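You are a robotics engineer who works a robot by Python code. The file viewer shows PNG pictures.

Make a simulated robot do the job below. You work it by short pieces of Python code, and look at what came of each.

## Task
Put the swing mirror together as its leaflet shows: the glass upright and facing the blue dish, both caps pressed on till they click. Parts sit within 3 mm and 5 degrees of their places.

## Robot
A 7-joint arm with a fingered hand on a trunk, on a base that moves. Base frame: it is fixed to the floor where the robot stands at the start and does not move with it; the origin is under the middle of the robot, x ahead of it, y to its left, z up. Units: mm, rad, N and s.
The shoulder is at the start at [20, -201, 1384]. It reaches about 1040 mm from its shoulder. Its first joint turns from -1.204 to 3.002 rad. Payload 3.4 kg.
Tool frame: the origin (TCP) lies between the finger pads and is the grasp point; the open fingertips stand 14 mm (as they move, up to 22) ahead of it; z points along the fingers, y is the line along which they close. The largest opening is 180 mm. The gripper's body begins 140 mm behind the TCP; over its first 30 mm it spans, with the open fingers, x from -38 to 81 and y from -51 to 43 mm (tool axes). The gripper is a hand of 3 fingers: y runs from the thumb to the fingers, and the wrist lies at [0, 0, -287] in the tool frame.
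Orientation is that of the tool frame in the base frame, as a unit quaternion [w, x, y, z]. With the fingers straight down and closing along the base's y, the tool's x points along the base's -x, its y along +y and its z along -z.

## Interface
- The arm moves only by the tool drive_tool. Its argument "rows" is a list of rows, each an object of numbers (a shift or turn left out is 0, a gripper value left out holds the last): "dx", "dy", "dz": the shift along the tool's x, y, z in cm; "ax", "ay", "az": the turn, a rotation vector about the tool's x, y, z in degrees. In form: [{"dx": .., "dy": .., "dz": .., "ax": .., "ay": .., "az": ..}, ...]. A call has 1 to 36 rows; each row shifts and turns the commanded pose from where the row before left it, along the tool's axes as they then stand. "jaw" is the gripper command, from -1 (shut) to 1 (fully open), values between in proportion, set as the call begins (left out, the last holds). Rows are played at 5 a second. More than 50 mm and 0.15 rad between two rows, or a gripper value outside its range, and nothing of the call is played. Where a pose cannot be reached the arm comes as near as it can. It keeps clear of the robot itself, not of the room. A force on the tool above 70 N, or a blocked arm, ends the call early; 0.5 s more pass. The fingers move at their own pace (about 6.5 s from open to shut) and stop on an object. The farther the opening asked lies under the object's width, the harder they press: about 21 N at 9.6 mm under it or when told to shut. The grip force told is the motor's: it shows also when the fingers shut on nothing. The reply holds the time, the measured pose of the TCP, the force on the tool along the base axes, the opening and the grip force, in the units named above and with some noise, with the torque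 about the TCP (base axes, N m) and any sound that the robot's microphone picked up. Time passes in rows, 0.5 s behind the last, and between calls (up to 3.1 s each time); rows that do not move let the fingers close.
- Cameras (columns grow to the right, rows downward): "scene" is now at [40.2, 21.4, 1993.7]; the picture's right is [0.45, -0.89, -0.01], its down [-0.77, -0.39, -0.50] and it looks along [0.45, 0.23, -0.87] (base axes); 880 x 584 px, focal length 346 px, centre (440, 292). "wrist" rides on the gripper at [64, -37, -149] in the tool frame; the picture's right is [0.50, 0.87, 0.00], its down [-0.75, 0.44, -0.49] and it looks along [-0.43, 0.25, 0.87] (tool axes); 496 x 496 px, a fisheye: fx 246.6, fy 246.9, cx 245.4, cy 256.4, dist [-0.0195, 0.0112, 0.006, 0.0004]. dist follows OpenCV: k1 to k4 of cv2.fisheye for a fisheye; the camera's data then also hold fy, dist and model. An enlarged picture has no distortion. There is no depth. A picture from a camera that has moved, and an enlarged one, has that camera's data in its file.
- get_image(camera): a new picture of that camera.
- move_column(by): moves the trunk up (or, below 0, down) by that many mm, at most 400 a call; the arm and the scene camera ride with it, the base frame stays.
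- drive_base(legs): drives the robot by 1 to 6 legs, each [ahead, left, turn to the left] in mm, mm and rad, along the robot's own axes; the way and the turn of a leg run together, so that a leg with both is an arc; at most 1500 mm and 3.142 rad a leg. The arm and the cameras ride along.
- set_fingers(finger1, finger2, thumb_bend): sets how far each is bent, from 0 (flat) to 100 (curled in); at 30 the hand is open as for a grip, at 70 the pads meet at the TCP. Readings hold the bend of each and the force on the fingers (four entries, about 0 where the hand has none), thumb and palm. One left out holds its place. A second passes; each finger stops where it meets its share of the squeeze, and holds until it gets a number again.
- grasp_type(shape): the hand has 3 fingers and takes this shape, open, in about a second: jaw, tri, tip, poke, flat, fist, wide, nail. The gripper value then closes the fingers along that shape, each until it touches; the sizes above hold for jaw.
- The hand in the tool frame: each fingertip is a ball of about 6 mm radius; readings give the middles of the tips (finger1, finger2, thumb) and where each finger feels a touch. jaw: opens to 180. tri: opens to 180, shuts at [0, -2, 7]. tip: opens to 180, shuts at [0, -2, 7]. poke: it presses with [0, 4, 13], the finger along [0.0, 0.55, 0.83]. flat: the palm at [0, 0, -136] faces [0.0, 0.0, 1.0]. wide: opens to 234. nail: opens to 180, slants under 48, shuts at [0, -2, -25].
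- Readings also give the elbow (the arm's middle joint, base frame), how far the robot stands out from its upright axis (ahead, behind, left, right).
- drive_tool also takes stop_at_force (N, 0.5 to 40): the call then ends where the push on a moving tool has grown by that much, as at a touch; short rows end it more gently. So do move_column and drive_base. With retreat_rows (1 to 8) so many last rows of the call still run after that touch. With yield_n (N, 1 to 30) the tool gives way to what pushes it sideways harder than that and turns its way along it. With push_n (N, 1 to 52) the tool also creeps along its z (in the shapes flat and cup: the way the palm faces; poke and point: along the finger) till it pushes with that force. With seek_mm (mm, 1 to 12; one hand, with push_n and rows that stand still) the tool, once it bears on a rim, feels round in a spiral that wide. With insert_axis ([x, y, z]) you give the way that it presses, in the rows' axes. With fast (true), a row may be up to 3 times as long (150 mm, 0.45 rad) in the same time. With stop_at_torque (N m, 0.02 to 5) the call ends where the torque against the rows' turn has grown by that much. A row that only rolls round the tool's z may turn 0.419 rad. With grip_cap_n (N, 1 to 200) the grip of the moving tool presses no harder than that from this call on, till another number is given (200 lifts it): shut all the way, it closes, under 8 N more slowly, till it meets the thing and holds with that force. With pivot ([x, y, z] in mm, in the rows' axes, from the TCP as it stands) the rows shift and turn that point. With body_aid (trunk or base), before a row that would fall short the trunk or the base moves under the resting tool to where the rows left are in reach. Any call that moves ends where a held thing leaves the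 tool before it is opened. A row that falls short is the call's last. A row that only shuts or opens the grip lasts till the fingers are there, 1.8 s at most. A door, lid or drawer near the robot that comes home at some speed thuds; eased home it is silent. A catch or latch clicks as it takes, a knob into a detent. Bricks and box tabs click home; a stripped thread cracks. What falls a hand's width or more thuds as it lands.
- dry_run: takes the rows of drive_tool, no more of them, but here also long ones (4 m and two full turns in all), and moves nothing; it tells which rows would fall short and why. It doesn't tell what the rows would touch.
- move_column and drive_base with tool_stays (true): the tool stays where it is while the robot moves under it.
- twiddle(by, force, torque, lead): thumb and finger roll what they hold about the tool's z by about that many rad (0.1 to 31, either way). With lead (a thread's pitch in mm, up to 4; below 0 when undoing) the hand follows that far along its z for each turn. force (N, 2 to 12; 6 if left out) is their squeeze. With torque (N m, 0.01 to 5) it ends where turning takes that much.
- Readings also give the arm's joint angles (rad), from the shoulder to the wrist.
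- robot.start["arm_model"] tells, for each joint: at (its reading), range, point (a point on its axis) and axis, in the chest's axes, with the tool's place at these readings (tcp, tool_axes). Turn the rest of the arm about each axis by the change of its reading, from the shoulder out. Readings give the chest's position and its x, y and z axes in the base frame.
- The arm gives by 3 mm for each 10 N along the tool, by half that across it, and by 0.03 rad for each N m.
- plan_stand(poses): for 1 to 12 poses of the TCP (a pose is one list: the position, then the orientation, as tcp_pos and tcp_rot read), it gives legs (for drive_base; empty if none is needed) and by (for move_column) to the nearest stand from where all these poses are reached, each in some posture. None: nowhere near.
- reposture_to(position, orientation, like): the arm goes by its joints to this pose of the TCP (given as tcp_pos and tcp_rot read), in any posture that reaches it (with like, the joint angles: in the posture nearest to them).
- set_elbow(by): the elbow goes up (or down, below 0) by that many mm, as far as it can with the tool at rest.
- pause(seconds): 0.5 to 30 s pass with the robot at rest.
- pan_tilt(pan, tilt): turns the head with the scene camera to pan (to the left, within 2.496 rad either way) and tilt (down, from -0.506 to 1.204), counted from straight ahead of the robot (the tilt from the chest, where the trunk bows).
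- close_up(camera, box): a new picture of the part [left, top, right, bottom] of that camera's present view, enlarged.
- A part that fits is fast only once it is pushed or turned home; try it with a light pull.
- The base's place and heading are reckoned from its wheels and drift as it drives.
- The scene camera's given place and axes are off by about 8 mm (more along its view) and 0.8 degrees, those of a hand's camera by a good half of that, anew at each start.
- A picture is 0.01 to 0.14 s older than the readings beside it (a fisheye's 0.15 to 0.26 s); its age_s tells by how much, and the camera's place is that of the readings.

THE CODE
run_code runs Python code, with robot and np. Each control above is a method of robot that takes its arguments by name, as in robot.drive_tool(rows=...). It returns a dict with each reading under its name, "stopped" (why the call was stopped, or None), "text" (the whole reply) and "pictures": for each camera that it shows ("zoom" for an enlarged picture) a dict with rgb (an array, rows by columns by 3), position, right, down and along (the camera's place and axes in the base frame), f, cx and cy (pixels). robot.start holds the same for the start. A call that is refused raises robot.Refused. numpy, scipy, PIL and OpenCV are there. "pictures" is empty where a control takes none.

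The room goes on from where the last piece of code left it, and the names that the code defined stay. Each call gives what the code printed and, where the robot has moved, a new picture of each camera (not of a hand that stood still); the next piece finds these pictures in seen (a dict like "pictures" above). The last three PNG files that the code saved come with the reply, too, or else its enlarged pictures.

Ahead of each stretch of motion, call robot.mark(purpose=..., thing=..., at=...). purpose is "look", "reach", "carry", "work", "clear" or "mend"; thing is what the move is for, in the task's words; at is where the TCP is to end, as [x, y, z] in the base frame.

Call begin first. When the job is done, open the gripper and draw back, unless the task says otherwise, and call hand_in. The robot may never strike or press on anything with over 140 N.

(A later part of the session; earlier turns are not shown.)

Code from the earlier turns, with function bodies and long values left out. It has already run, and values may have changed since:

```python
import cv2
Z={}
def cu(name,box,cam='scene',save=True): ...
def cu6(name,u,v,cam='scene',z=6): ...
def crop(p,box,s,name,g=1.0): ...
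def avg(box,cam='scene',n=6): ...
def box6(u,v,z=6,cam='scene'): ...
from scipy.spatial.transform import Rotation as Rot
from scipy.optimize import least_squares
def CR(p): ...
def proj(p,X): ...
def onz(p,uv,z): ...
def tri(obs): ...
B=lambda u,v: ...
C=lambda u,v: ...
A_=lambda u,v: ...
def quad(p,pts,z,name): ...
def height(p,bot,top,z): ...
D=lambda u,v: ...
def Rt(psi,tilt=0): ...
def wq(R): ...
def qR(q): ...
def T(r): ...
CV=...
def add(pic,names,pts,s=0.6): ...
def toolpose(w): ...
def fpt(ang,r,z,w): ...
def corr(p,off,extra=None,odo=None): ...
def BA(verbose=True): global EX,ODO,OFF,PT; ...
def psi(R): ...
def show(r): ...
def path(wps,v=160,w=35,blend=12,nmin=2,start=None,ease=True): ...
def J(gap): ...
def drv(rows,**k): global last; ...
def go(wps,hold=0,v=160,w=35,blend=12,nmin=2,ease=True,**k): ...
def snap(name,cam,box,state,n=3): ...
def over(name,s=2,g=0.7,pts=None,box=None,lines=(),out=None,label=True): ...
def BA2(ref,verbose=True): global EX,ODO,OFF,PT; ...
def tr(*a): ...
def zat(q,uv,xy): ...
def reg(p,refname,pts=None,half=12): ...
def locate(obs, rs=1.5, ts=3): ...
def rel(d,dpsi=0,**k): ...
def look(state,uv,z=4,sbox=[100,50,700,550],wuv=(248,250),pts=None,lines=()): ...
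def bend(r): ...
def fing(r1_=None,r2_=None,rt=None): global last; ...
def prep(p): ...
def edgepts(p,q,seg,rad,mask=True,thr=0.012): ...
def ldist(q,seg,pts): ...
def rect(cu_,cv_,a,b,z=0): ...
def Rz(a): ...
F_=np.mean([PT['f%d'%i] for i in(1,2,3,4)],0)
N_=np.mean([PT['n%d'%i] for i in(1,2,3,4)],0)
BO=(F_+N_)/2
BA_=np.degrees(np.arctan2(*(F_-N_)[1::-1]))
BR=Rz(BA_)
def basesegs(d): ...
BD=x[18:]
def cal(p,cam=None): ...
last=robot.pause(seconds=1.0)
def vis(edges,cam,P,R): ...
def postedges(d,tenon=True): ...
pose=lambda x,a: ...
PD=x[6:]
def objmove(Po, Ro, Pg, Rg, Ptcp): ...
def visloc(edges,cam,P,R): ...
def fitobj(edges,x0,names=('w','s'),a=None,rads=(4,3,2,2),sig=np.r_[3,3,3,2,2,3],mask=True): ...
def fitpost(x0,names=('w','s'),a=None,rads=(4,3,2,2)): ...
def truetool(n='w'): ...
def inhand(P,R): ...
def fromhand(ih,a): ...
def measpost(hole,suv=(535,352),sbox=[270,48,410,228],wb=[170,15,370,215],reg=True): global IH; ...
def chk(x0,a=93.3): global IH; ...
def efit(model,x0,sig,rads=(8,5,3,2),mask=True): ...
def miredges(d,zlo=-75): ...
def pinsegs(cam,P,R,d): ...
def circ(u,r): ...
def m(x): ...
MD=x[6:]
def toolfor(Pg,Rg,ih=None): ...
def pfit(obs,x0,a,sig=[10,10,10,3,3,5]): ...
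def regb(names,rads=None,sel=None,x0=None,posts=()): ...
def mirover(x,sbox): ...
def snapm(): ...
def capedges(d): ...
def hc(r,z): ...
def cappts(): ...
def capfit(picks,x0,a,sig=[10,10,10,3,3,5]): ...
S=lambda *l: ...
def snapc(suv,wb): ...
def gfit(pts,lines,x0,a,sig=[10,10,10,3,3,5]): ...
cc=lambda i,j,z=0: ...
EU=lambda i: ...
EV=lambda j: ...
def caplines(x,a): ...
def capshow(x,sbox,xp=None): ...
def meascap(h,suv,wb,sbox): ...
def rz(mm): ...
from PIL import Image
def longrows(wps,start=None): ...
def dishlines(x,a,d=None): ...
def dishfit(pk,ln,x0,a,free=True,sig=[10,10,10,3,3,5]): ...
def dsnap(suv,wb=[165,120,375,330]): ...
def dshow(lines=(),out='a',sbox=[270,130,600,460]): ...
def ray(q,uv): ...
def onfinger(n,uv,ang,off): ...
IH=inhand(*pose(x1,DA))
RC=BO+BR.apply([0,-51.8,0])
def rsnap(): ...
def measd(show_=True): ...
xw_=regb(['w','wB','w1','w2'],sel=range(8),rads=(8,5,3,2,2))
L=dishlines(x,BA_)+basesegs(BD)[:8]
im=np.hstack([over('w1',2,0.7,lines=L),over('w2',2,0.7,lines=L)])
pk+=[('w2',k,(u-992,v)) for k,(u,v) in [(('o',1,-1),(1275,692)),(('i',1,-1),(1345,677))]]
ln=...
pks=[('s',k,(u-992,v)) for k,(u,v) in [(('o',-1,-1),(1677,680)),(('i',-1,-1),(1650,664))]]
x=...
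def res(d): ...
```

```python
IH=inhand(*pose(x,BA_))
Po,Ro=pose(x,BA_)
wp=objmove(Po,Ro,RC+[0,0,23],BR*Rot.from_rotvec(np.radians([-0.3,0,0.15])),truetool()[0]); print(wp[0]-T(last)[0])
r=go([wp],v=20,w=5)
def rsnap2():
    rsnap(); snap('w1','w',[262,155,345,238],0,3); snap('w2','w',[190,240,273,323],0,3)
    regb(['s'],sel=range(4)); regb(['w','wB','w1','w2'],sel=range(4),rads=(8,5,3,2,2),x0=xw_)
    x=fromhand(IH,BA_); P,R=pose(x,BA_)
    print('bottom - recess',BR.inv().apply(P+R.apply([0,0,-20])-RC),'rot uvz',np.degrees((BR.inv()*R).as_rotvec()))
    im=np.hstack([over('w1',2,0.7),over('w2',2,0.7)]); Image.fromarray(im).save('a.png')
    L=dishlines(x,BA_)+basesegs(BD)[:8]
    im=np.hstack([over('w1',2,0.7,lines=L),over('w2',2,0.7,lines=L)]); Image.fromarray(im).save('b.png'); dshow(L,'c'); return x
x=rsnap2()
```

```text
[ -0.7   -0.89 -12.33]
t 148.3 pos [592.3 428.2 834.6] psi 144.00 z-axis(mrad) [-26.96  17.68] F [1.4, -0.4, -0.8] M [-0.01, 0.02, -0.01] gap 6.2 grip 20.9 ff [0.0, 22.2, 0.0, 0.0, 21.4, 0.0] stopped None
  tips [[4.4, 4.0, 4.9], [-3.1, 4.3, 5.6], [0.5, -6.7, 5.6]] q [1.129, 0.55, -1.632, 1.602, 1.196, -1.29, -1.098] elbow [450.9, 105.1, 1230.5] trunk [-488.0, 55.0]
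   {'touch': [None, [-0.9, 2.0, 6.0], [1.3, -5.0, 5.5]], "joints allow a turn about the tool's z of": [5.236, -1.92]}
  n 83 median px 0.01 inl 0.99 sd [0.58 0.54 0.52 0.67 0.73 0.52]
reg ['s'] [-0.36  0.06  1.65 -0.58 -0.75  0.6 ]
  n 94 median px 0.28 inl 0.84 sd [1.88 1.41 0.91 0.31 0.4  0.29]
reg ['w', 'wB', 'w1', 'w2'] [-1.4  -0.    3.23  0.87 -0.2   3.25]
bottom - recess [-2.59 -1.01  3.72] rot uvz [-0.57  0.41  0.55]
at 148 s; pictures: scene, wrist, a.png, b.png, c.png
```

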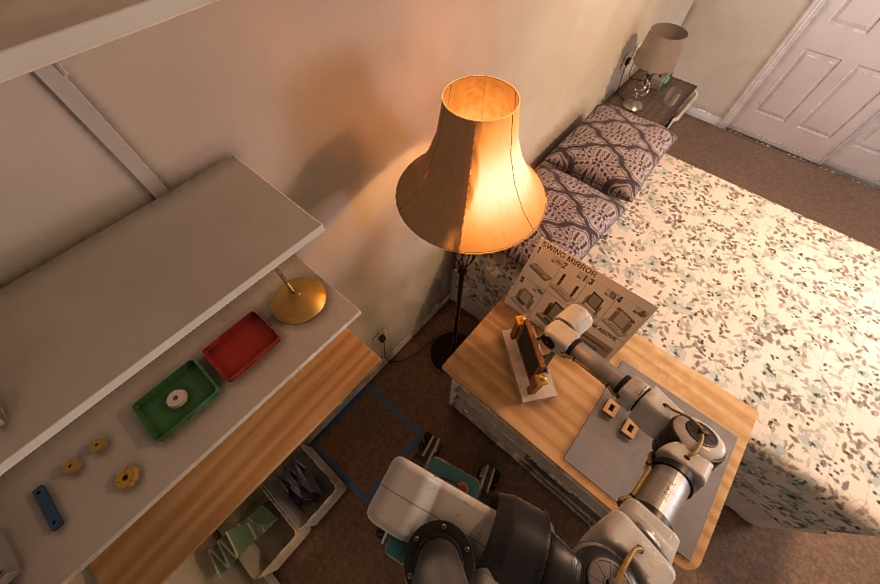

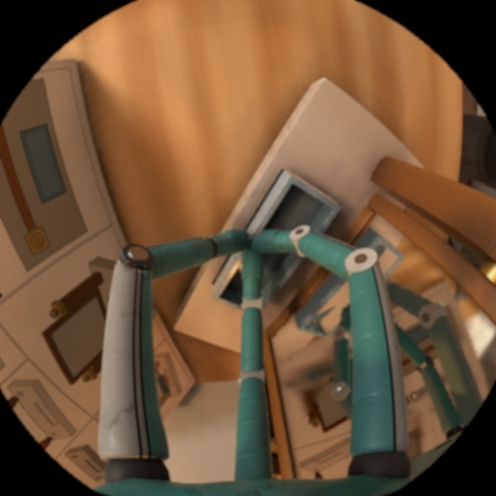

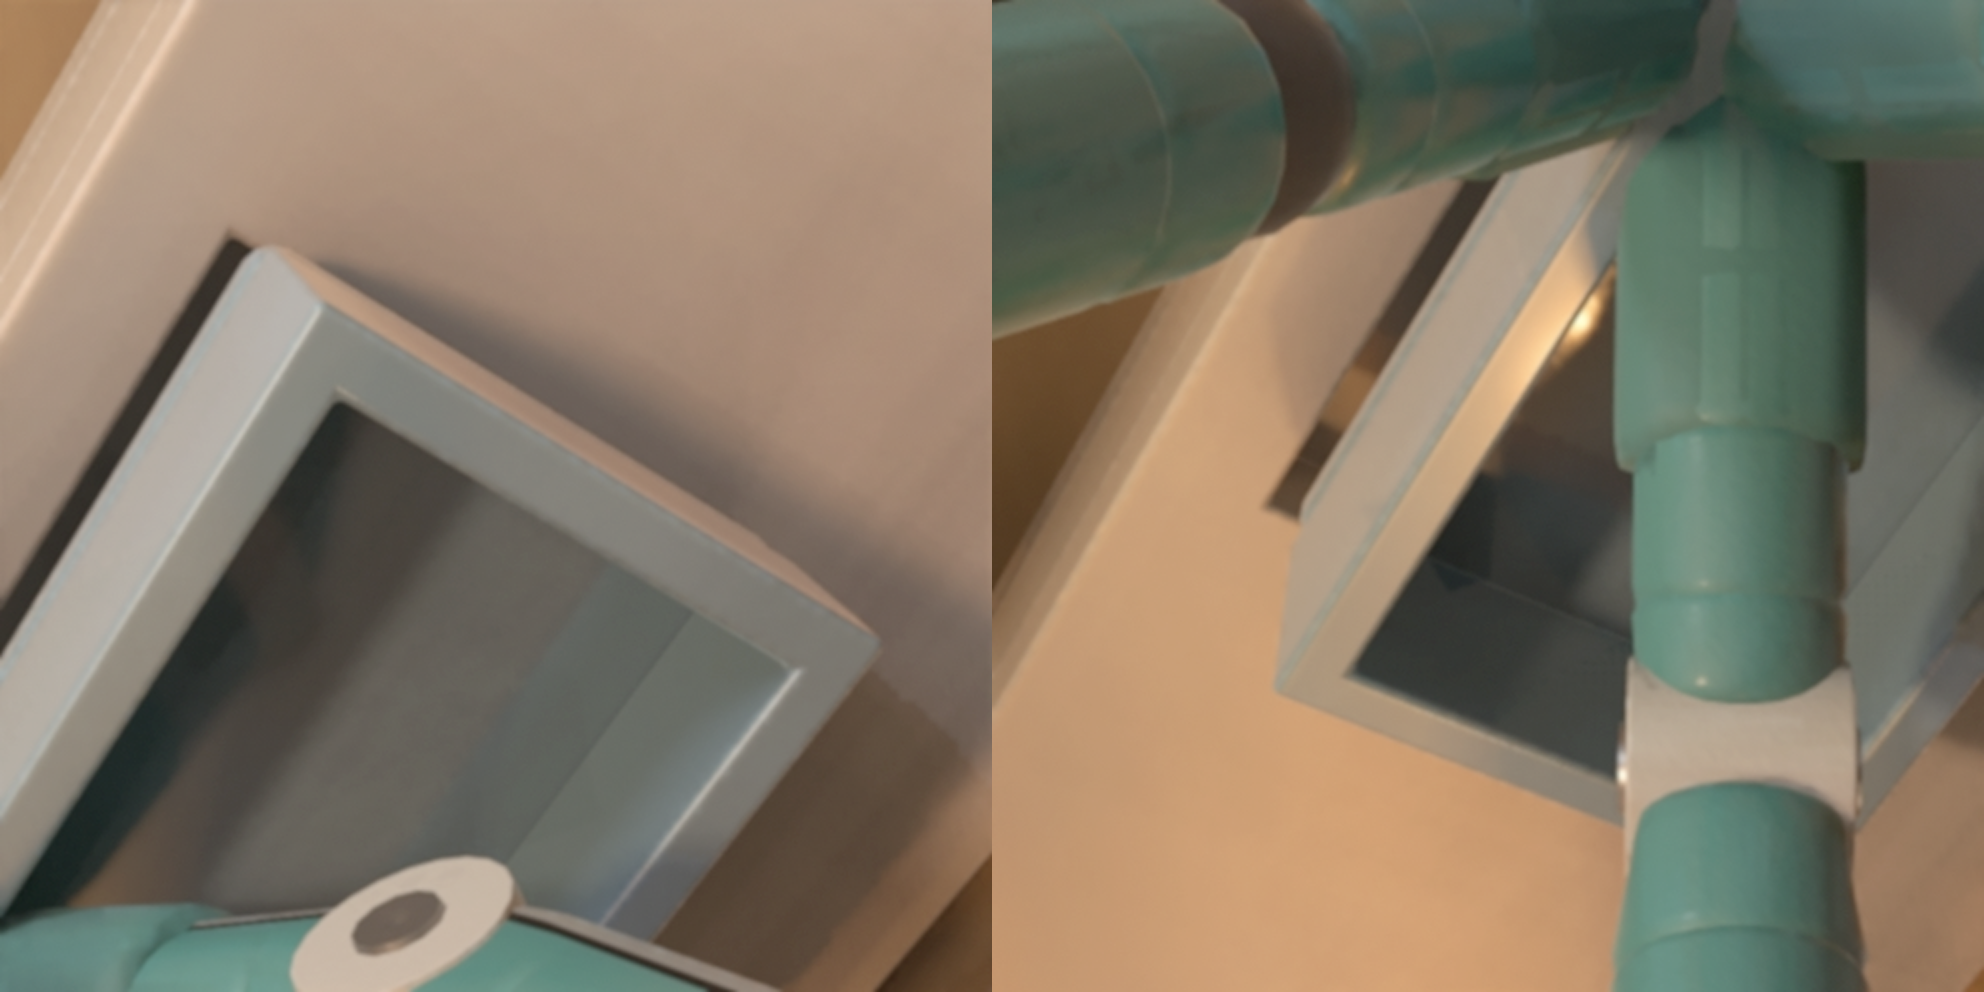

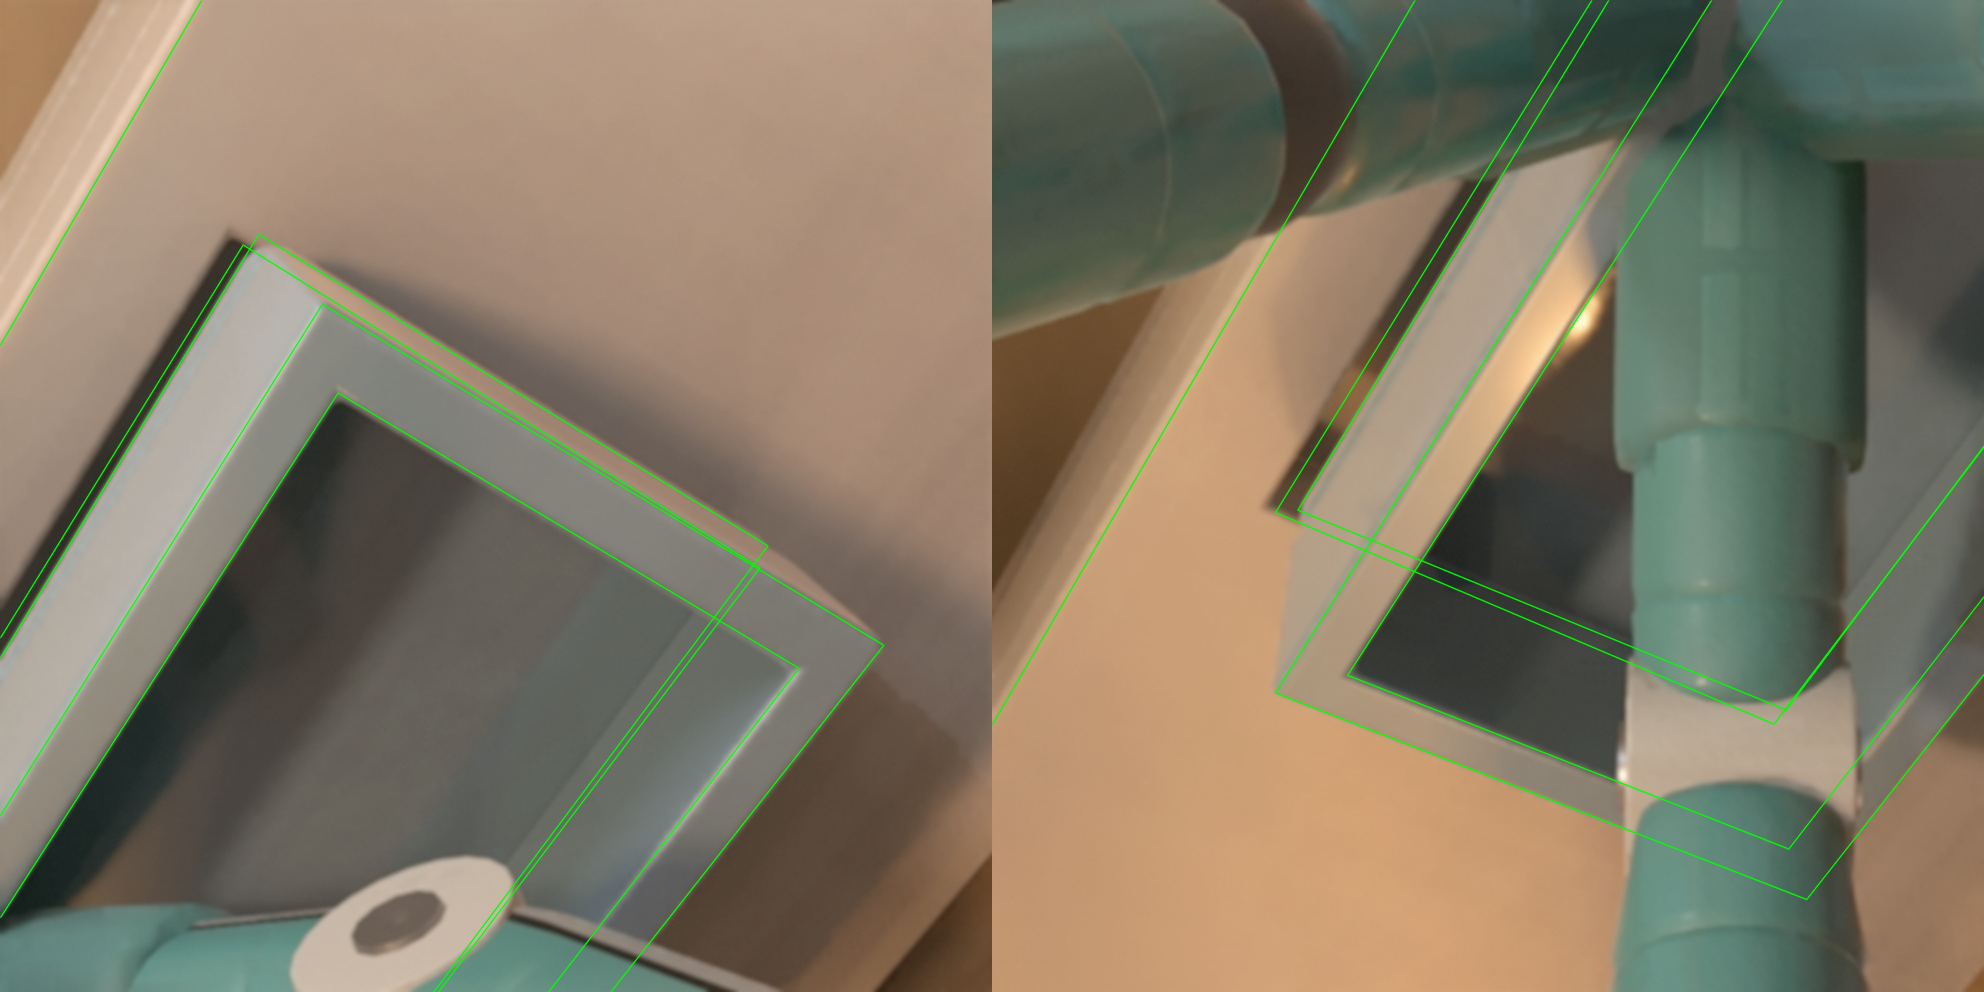

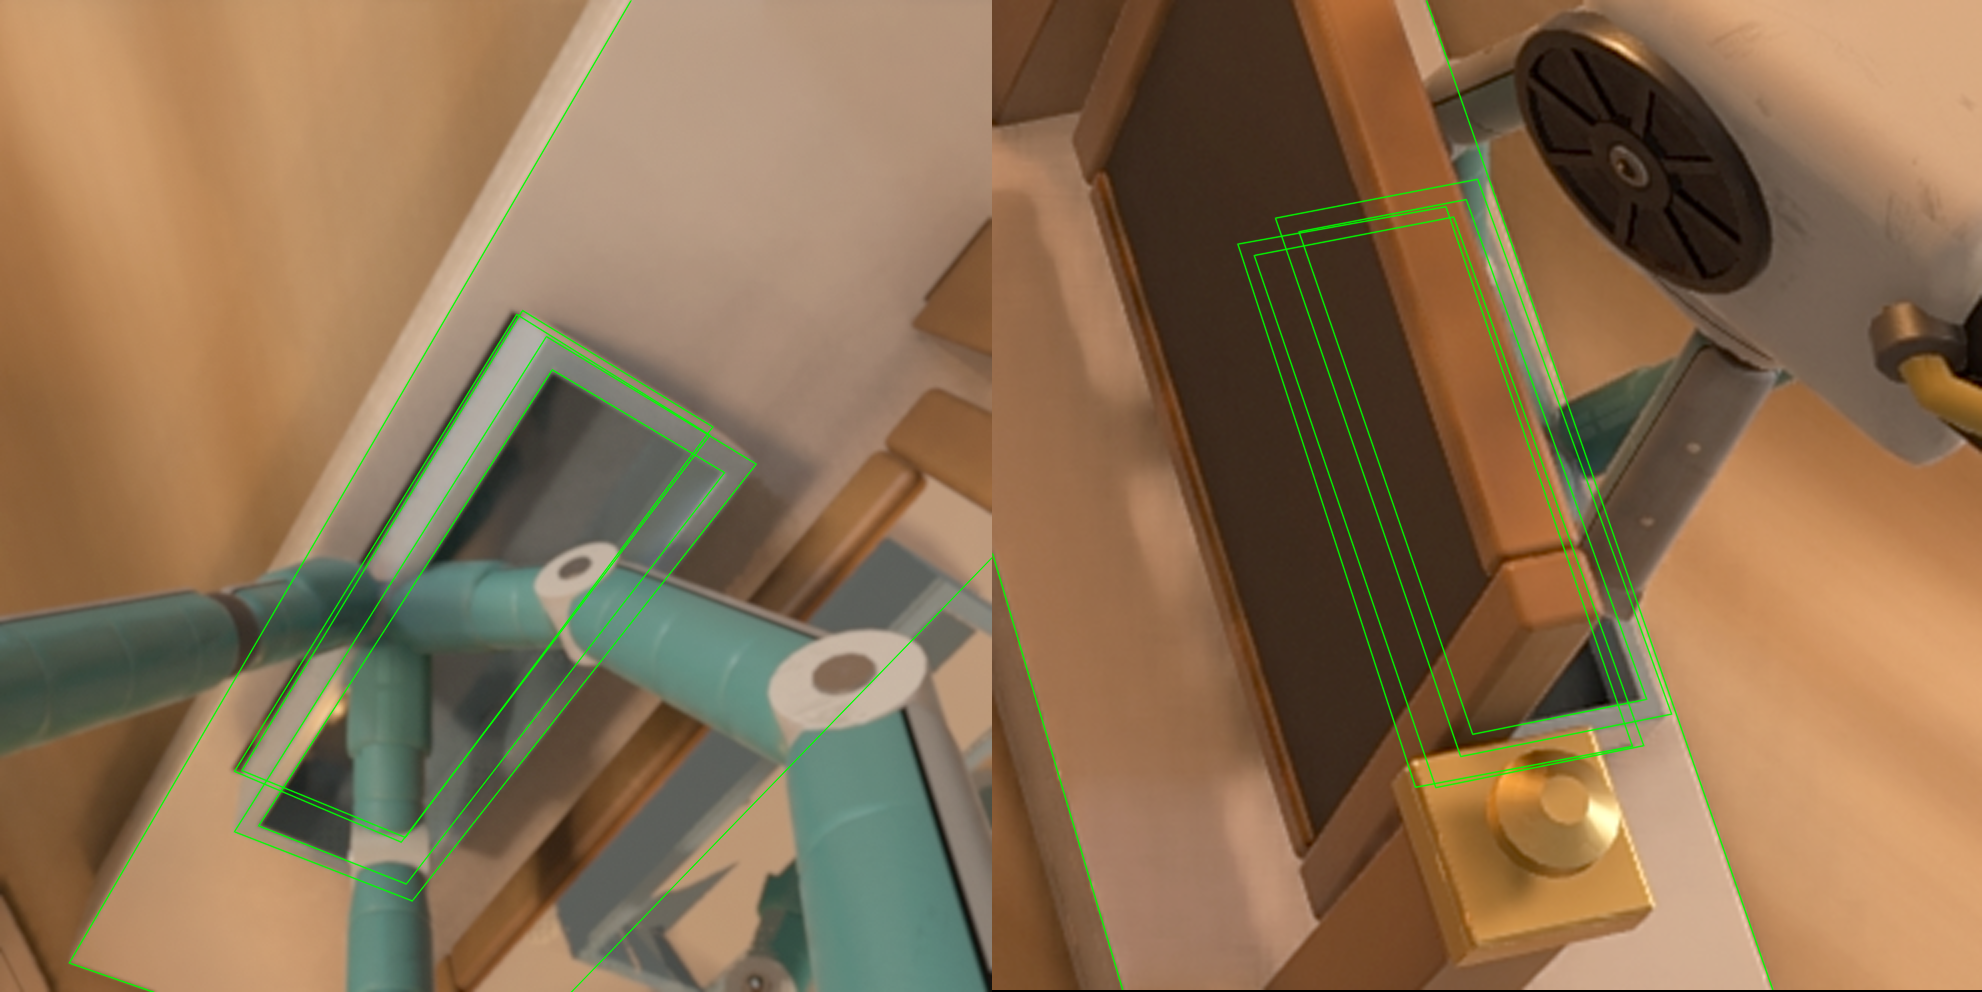

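```python
Pn,Rn=T(last)
rows=path([(Pn+BR.apply([2.5,0,0]),Rot.from_rotvec([0,0,np.radians(-0.25)])*Rn)],v=20,nmin=1,ease=False)+path([(Pn+[0,0,-12.5],None)],v=10,ease=False)
r=drv(rows,stop_at_force=4)
x=rsnap2()
```

```text
t 150.7 pos [593.2 429.8 824.7] psi 143.59 z-axis(mrad) [-24.2   16.89] F [-0.4, -1.0, 1.1] M [0.02, -0.05, -0.01] gap 6.3 grip 21.2 ff [0.1, 22.8, 0.1, 0.1, 21.7, 0.1] stopped stopped in row 8: the force on the tool changed by as much as was asked; the commanded pose now lies on the row's line, as far along as the tool got
  tips [[5.2, 4.2, 4.4], [-3.1, 4.3, 5.6], [0.5, -6.7, 5.6]] q [1.115, 0.532, -1.634, 1.569, 1.19, -1.276, -1.103] elbow [449.0, 109.1, 1226.0] trunk [-489.0, 54.0]
   {'touch': [None, [-0.6, 2.5, 5.2], [-0.1, -4.4, 5.9]], "joints allow a turn about the tool's z of": [5.236, -1.92], 'stopped in row 8': "the force on the tool changed by as much as was asked; the commanded pose now lies on the row's line, as far along as the tool got"}
  n 86 median px 0.01 inl 0.94 sd [0.58 0.55 0.52 0.68 0.73 0.52]
reg ['s'] [-0.43  0.13  1.77 -0.5  -0.69  0.5 ]
  n 84 median px 0.19 inl 0.83 sd [1.86 1.66 0.94 0.35 0.39 0.3 ]
reg ['w', 'wB', 'w1', 'w2'] [-1.8   0.02  2.36  0.26  0.08  1.82]
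bottom - recess [-0.16 -0.71 -7.5 ] rot uvz [-0.48  0.48  0.03]
at 151 s; pictures: scene, wrist, a.png, b.png, c.png
```

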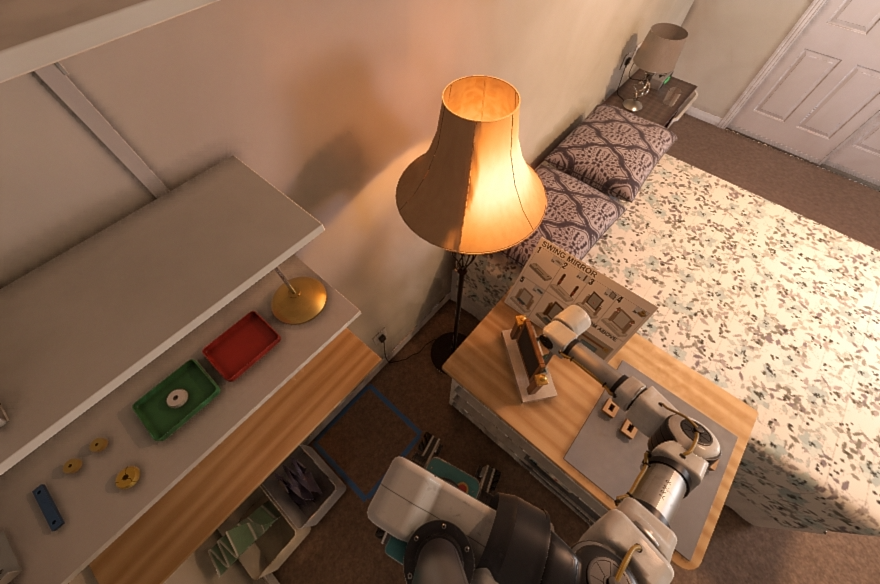

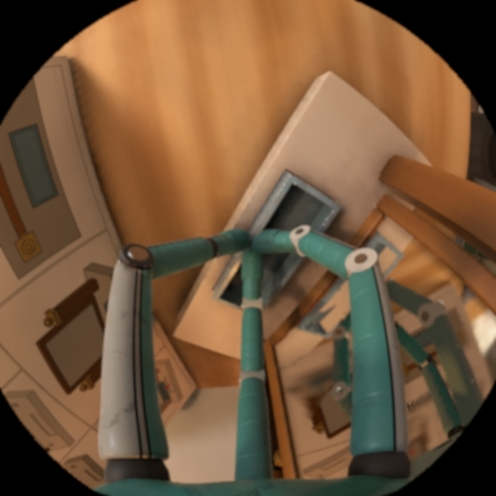

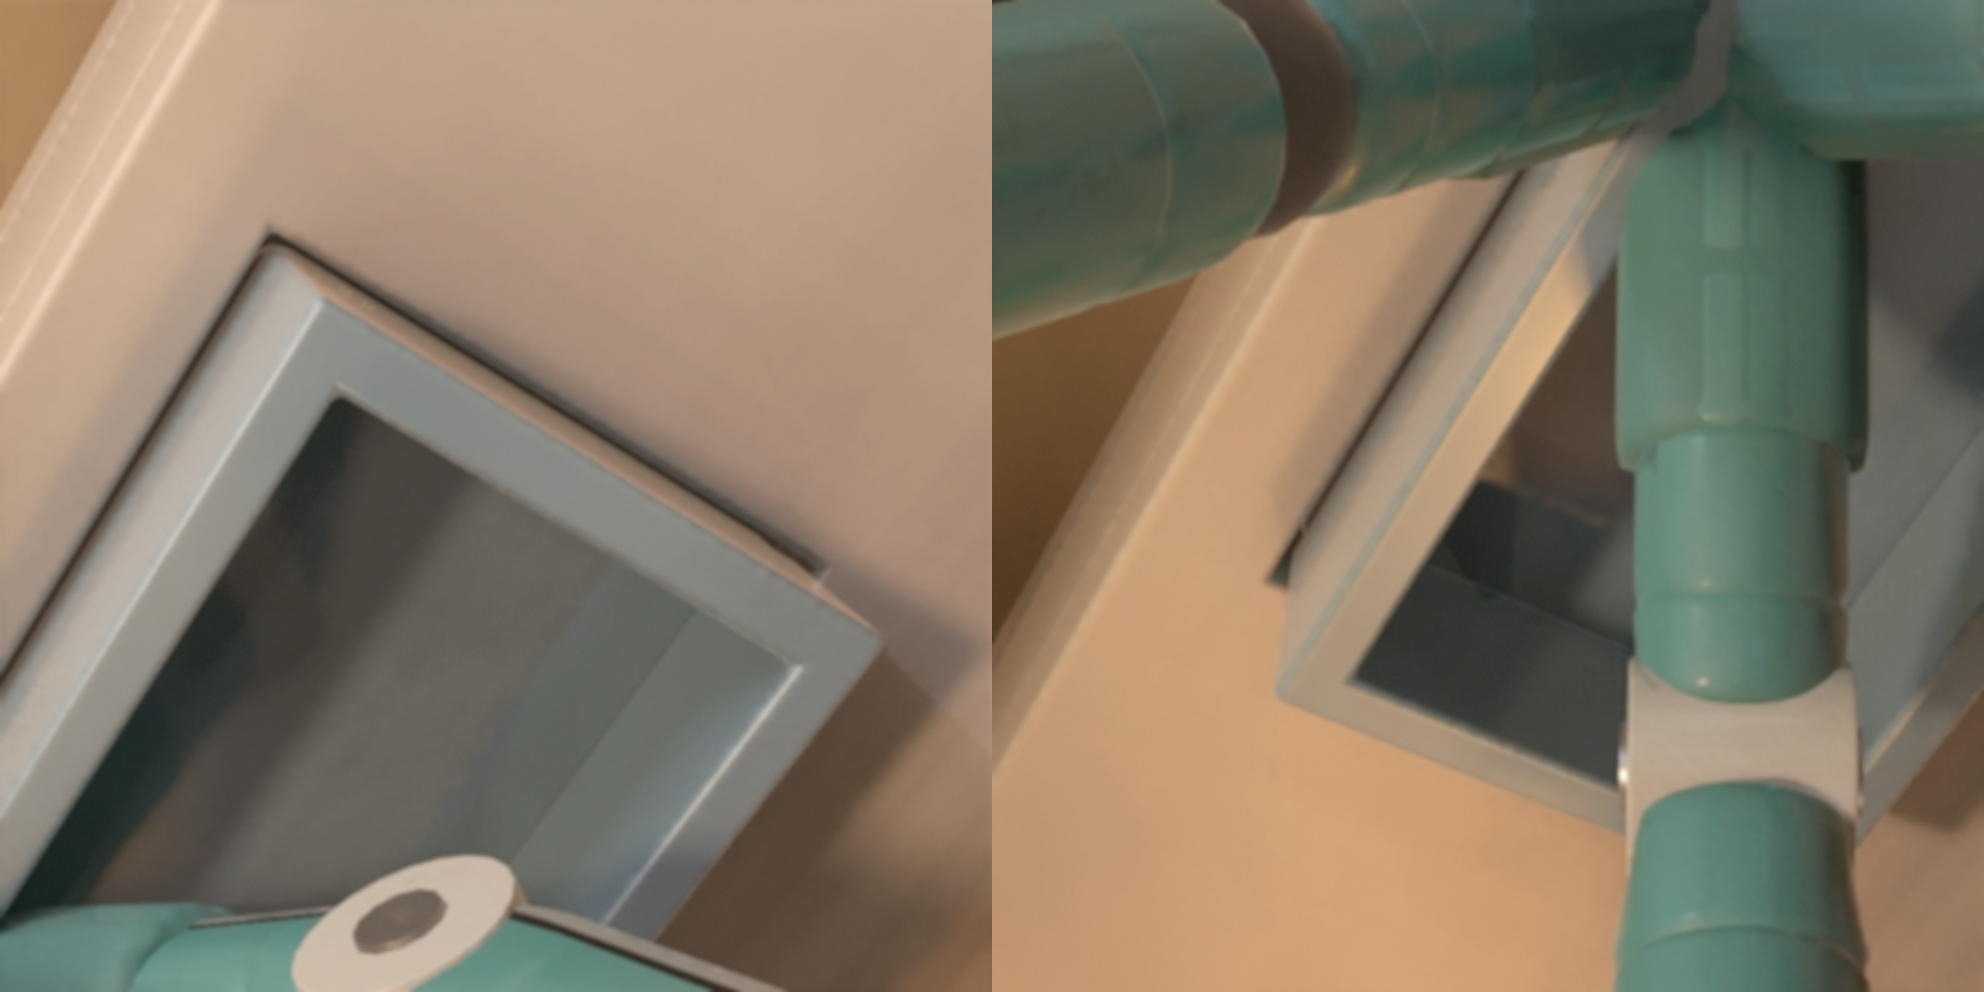

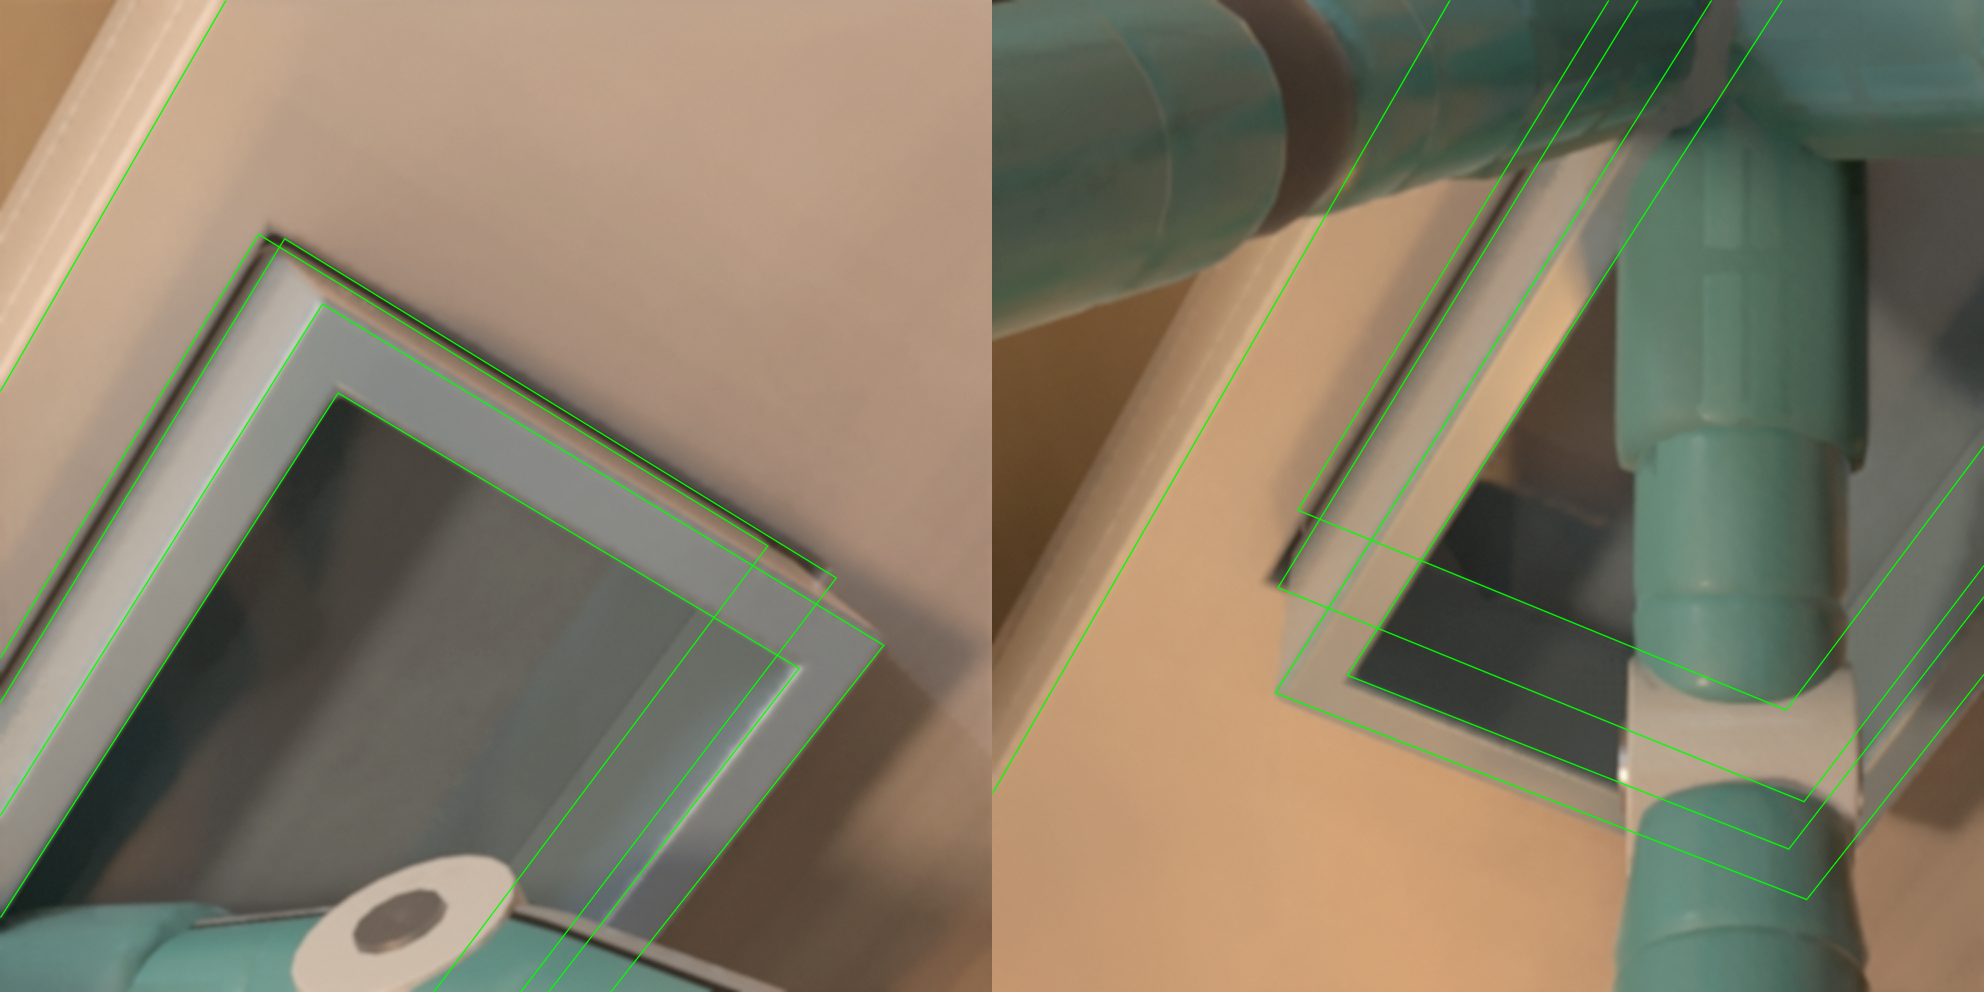

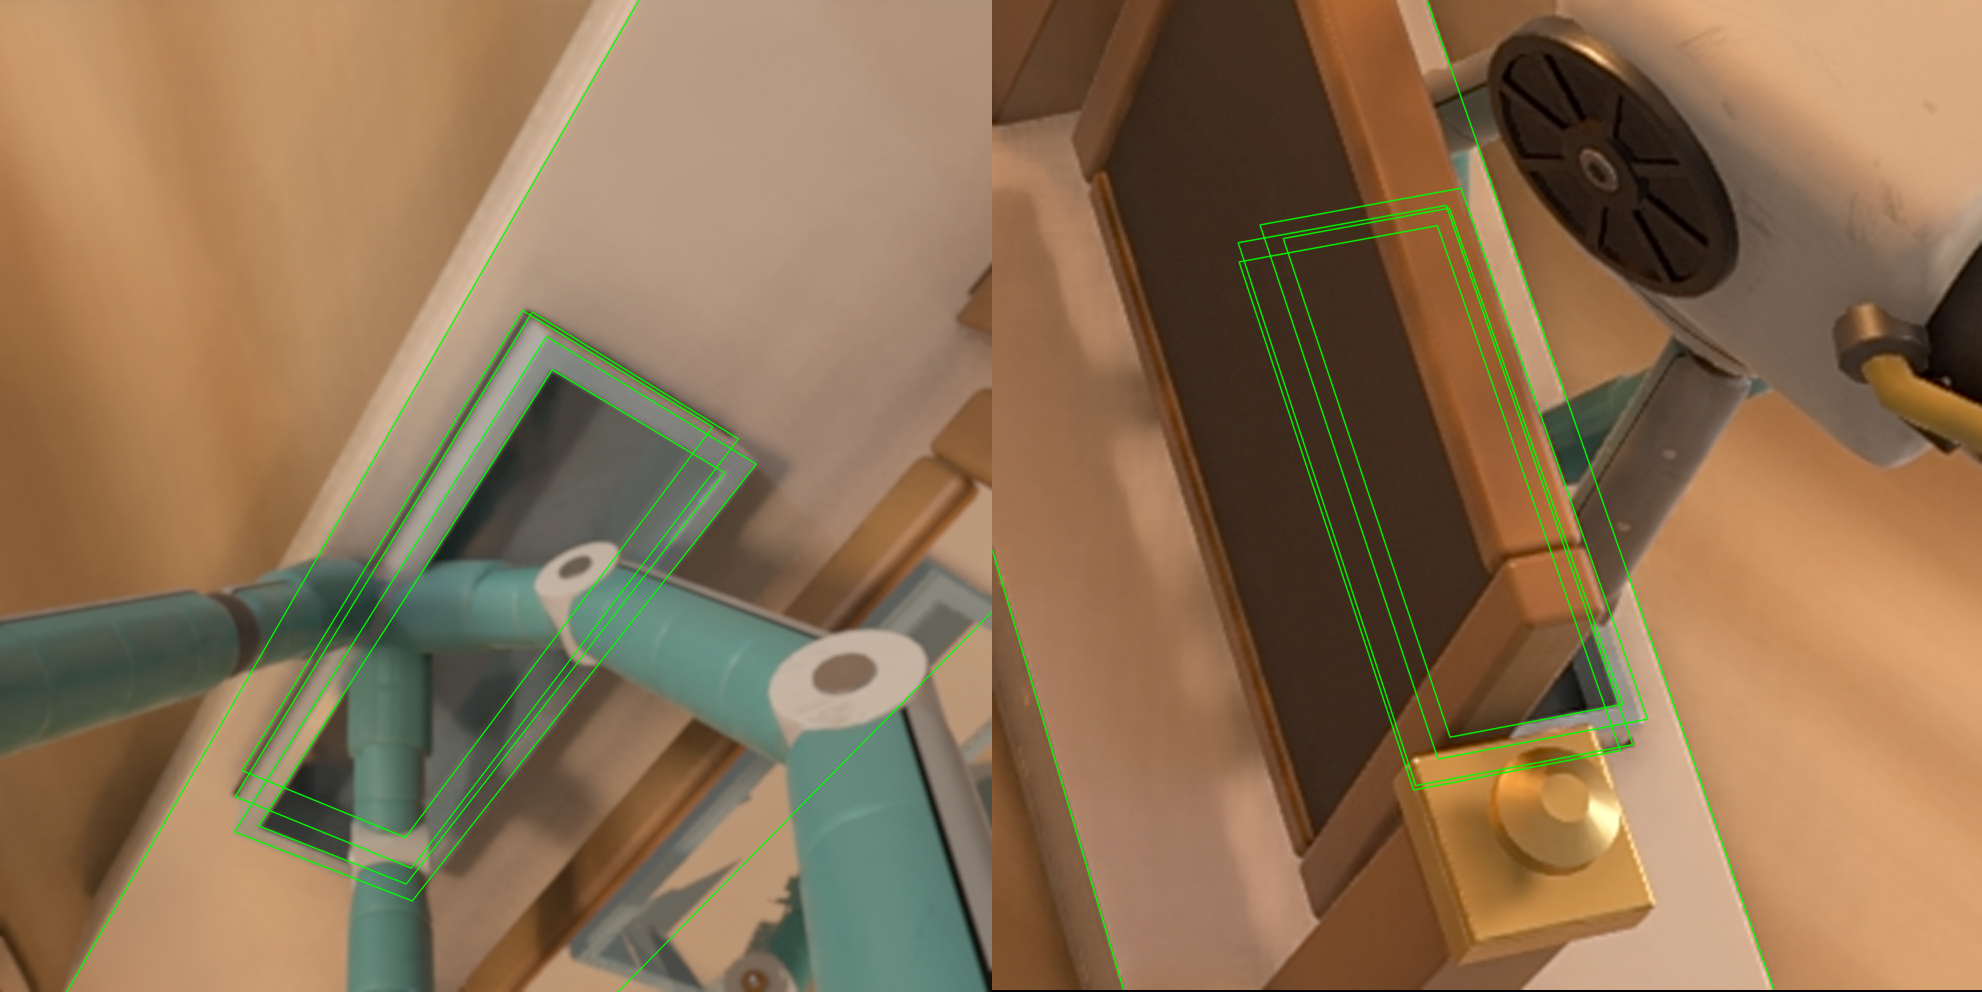

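```python
Pn,Rn=T(last)
END=BO+BR.apply([-70,-165,135])
robot.mark(purpose='clear',thing='blue dish',at=[float(v) for v in END])
up=Rn.inv().apply([0,0,1.0])/10
rows=[rz(m) for m in (0,0.3,0.7,1.0,2.0)]
rows+=path([(Pn+[0,0,45],None),(END,None)],v=110,blend=9,start=(Pn+[0,0,4],Rn))
print(len(rows),END,robot.dry_run(rows=rows)['text'])
r=drv(rows,jaw=J(36))
```

```text
16 [629.49 315.71 948.59] every row is in reach
fingertips at the last pose, as now bent (base frame): [[623.0, 314.0, 944.0], [628.0, 320.0, 943.0], [635.0, 312.0, 942.0]]
t 155.4 pos [628.9 314.6 946.1] psi 143.64 z-axis(mrad) [-27.82  19.56] F [0.3, -0.9, -0.6] M [0.01, -0.01, 0.03] gap 36.6 grip 0.1 ff [0.0, 0.1, 0.0, 0.0, 0.0, 0.1] stopped None
  tips [[21.1, 12.1, 7.7], [-20.8, 11.8, 7.6], [-0.4, -24.0, 7.3]] q [1.258, 0.836, -1.532, 1.796, 1.347, -1.419, -1.232] elbow [434.2, 5.8, 1296.7] trunk [-489.0, 54.0]
   {"joints allow a turn about the tool's z of": [4.363, -1.745]}
at 155 s; pictures: scene, wrist
```

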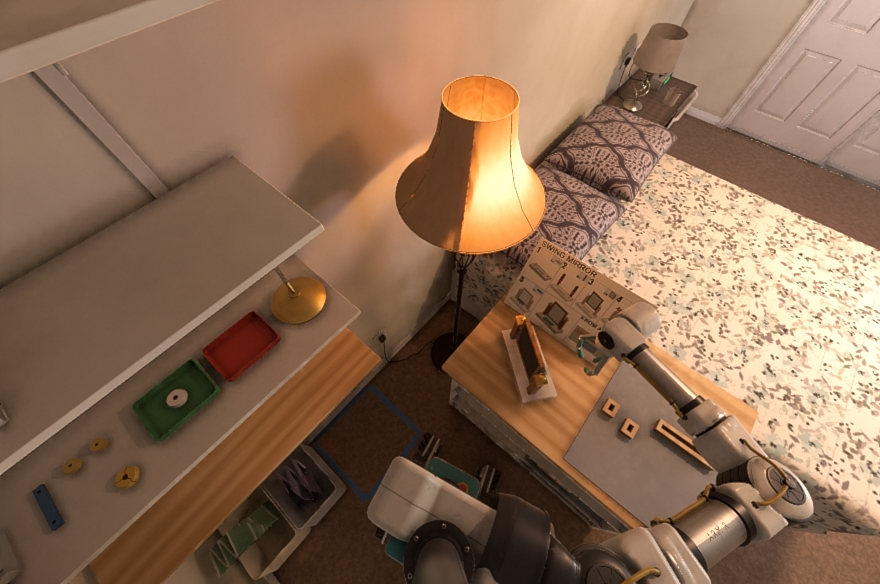

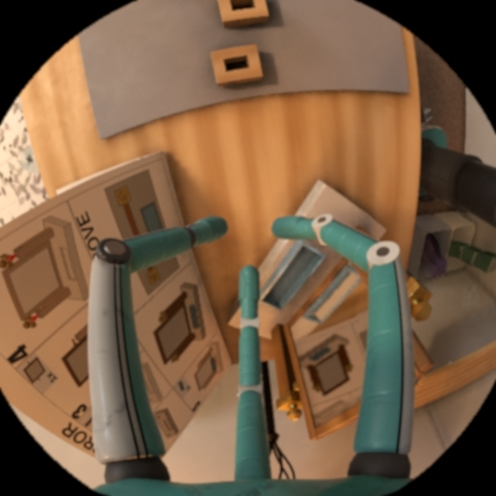

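```python
snap('w','w',[200,180,460,440],0,3); snap('s','s',box6(532,358),0,3)
snap('w1','w',[250,235,333,318],0,3); snap('w2','w',[250,360,333,443],0,3); snap('w3','w',[370,255,453,338],0,3)
regb(['s'],sel=range(4)); regb(['w','w1','w2','w3'],sel=range(4),rads=(6,4,3,2,2))
x0=np.r_[BO+[0,0,119],0,0,0]
xm,Lm=fitobj(miredges(MD,-100),np.r_[BO+[0,0,119],*(BR.apply([-2,0,0])[:2]),0],names=('w','s'),rads=(5,4,3,2,2),sig=np.r_[3,3,3,4,4,3])
P,R=pose(xm,BA_); print('mirror',BR.inv().apply(P-BO),np.degrees((BR.inv()*R).as_rotvec()))
LP=[[],[]]
for h in (N_,F_):
    xp,L=fitobj([e for e in postedges(PD) if e[0][2]<100],np.r_[h,0,0,0],rads=(4,3,2,2),sig=np.r_[.5,.5,1,1,1,2]); LP[0]+=L[0]; LP[1]+=L[1]
    Pp,Rp=pose(xp,BA_); cl=caplines(np.r_[Pp+Rp.apply([0,0,143]),xp[3:]],BA_); LP[0]+=cl; LP[1]+=cl
dl=dishlines(np.r_[RC+[0,0,12.3],0,0,0],BA_)[:8]
a=over('w',2,0.7,lines=Lm[0]+LP[0]+dl); b=over('s',2,0.7,lines=Lm[1]+LP[1],box=[200,0,696,584])
im=np.zeros((1168,992*2,3),np.uint8); im[:992,:992]=a; im[:,992:]=b; Image.fromarray(im).save('a.png')
im[:992,:992]=over('w',2,0.7); im[:,992:]=over('s',2,0.7,box=[200,0,696,584]); Image.fromarray(im).save('b.png')
Image.fromarray(np.hstack([cv2.resize(over(n,2,0.7),(660,660),interpolation=cv2.INTER_AREA) for n in ('w1','w2','w3')])).save('c.png')
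```

```text
n 86 median px 0.16 inl 0.98 sd [0.58 0.54 0.51 0.68 0.73 0.53]
reg ['s'] [-0.41  0.06  1.79 -0.67 -0.81  0.62]
  n 43 median px 0.50 inl 0.72 sd [1.65 1.8  1.2  0.57 0.54 0.72]
reg ['w', 'w1', 'w2', 'w3'] [ 0.33 -0.24  0.09  0.82  0.61  1.24]
  n 168 median px 0.36 inl 0.83 sd [0.2  0.07 0.16 0.06 0.14 0.05]
obj [536.65 467.39 934.81  -0.91  -4.13   0.41]
mirror [  0.35  -1.67 121.22] [-3.9  -1.63  0.41]
  n 58 median px 0.27 inl 0.91 sd [0.27 0.12 0.64 0.11 0.47 0.36]
obj [477.11 386.53 813.17   0.    -0.43   1.05]
  n 71 median px 0.22 inl 0.94 sd [0.25 0.15 0.55 0.13 0.25 0.41]
obj [592.83 549.61 813.52  -0.1    0.66  -0.41]
at 155 s; pictures: a.png, b.png, c.png
```

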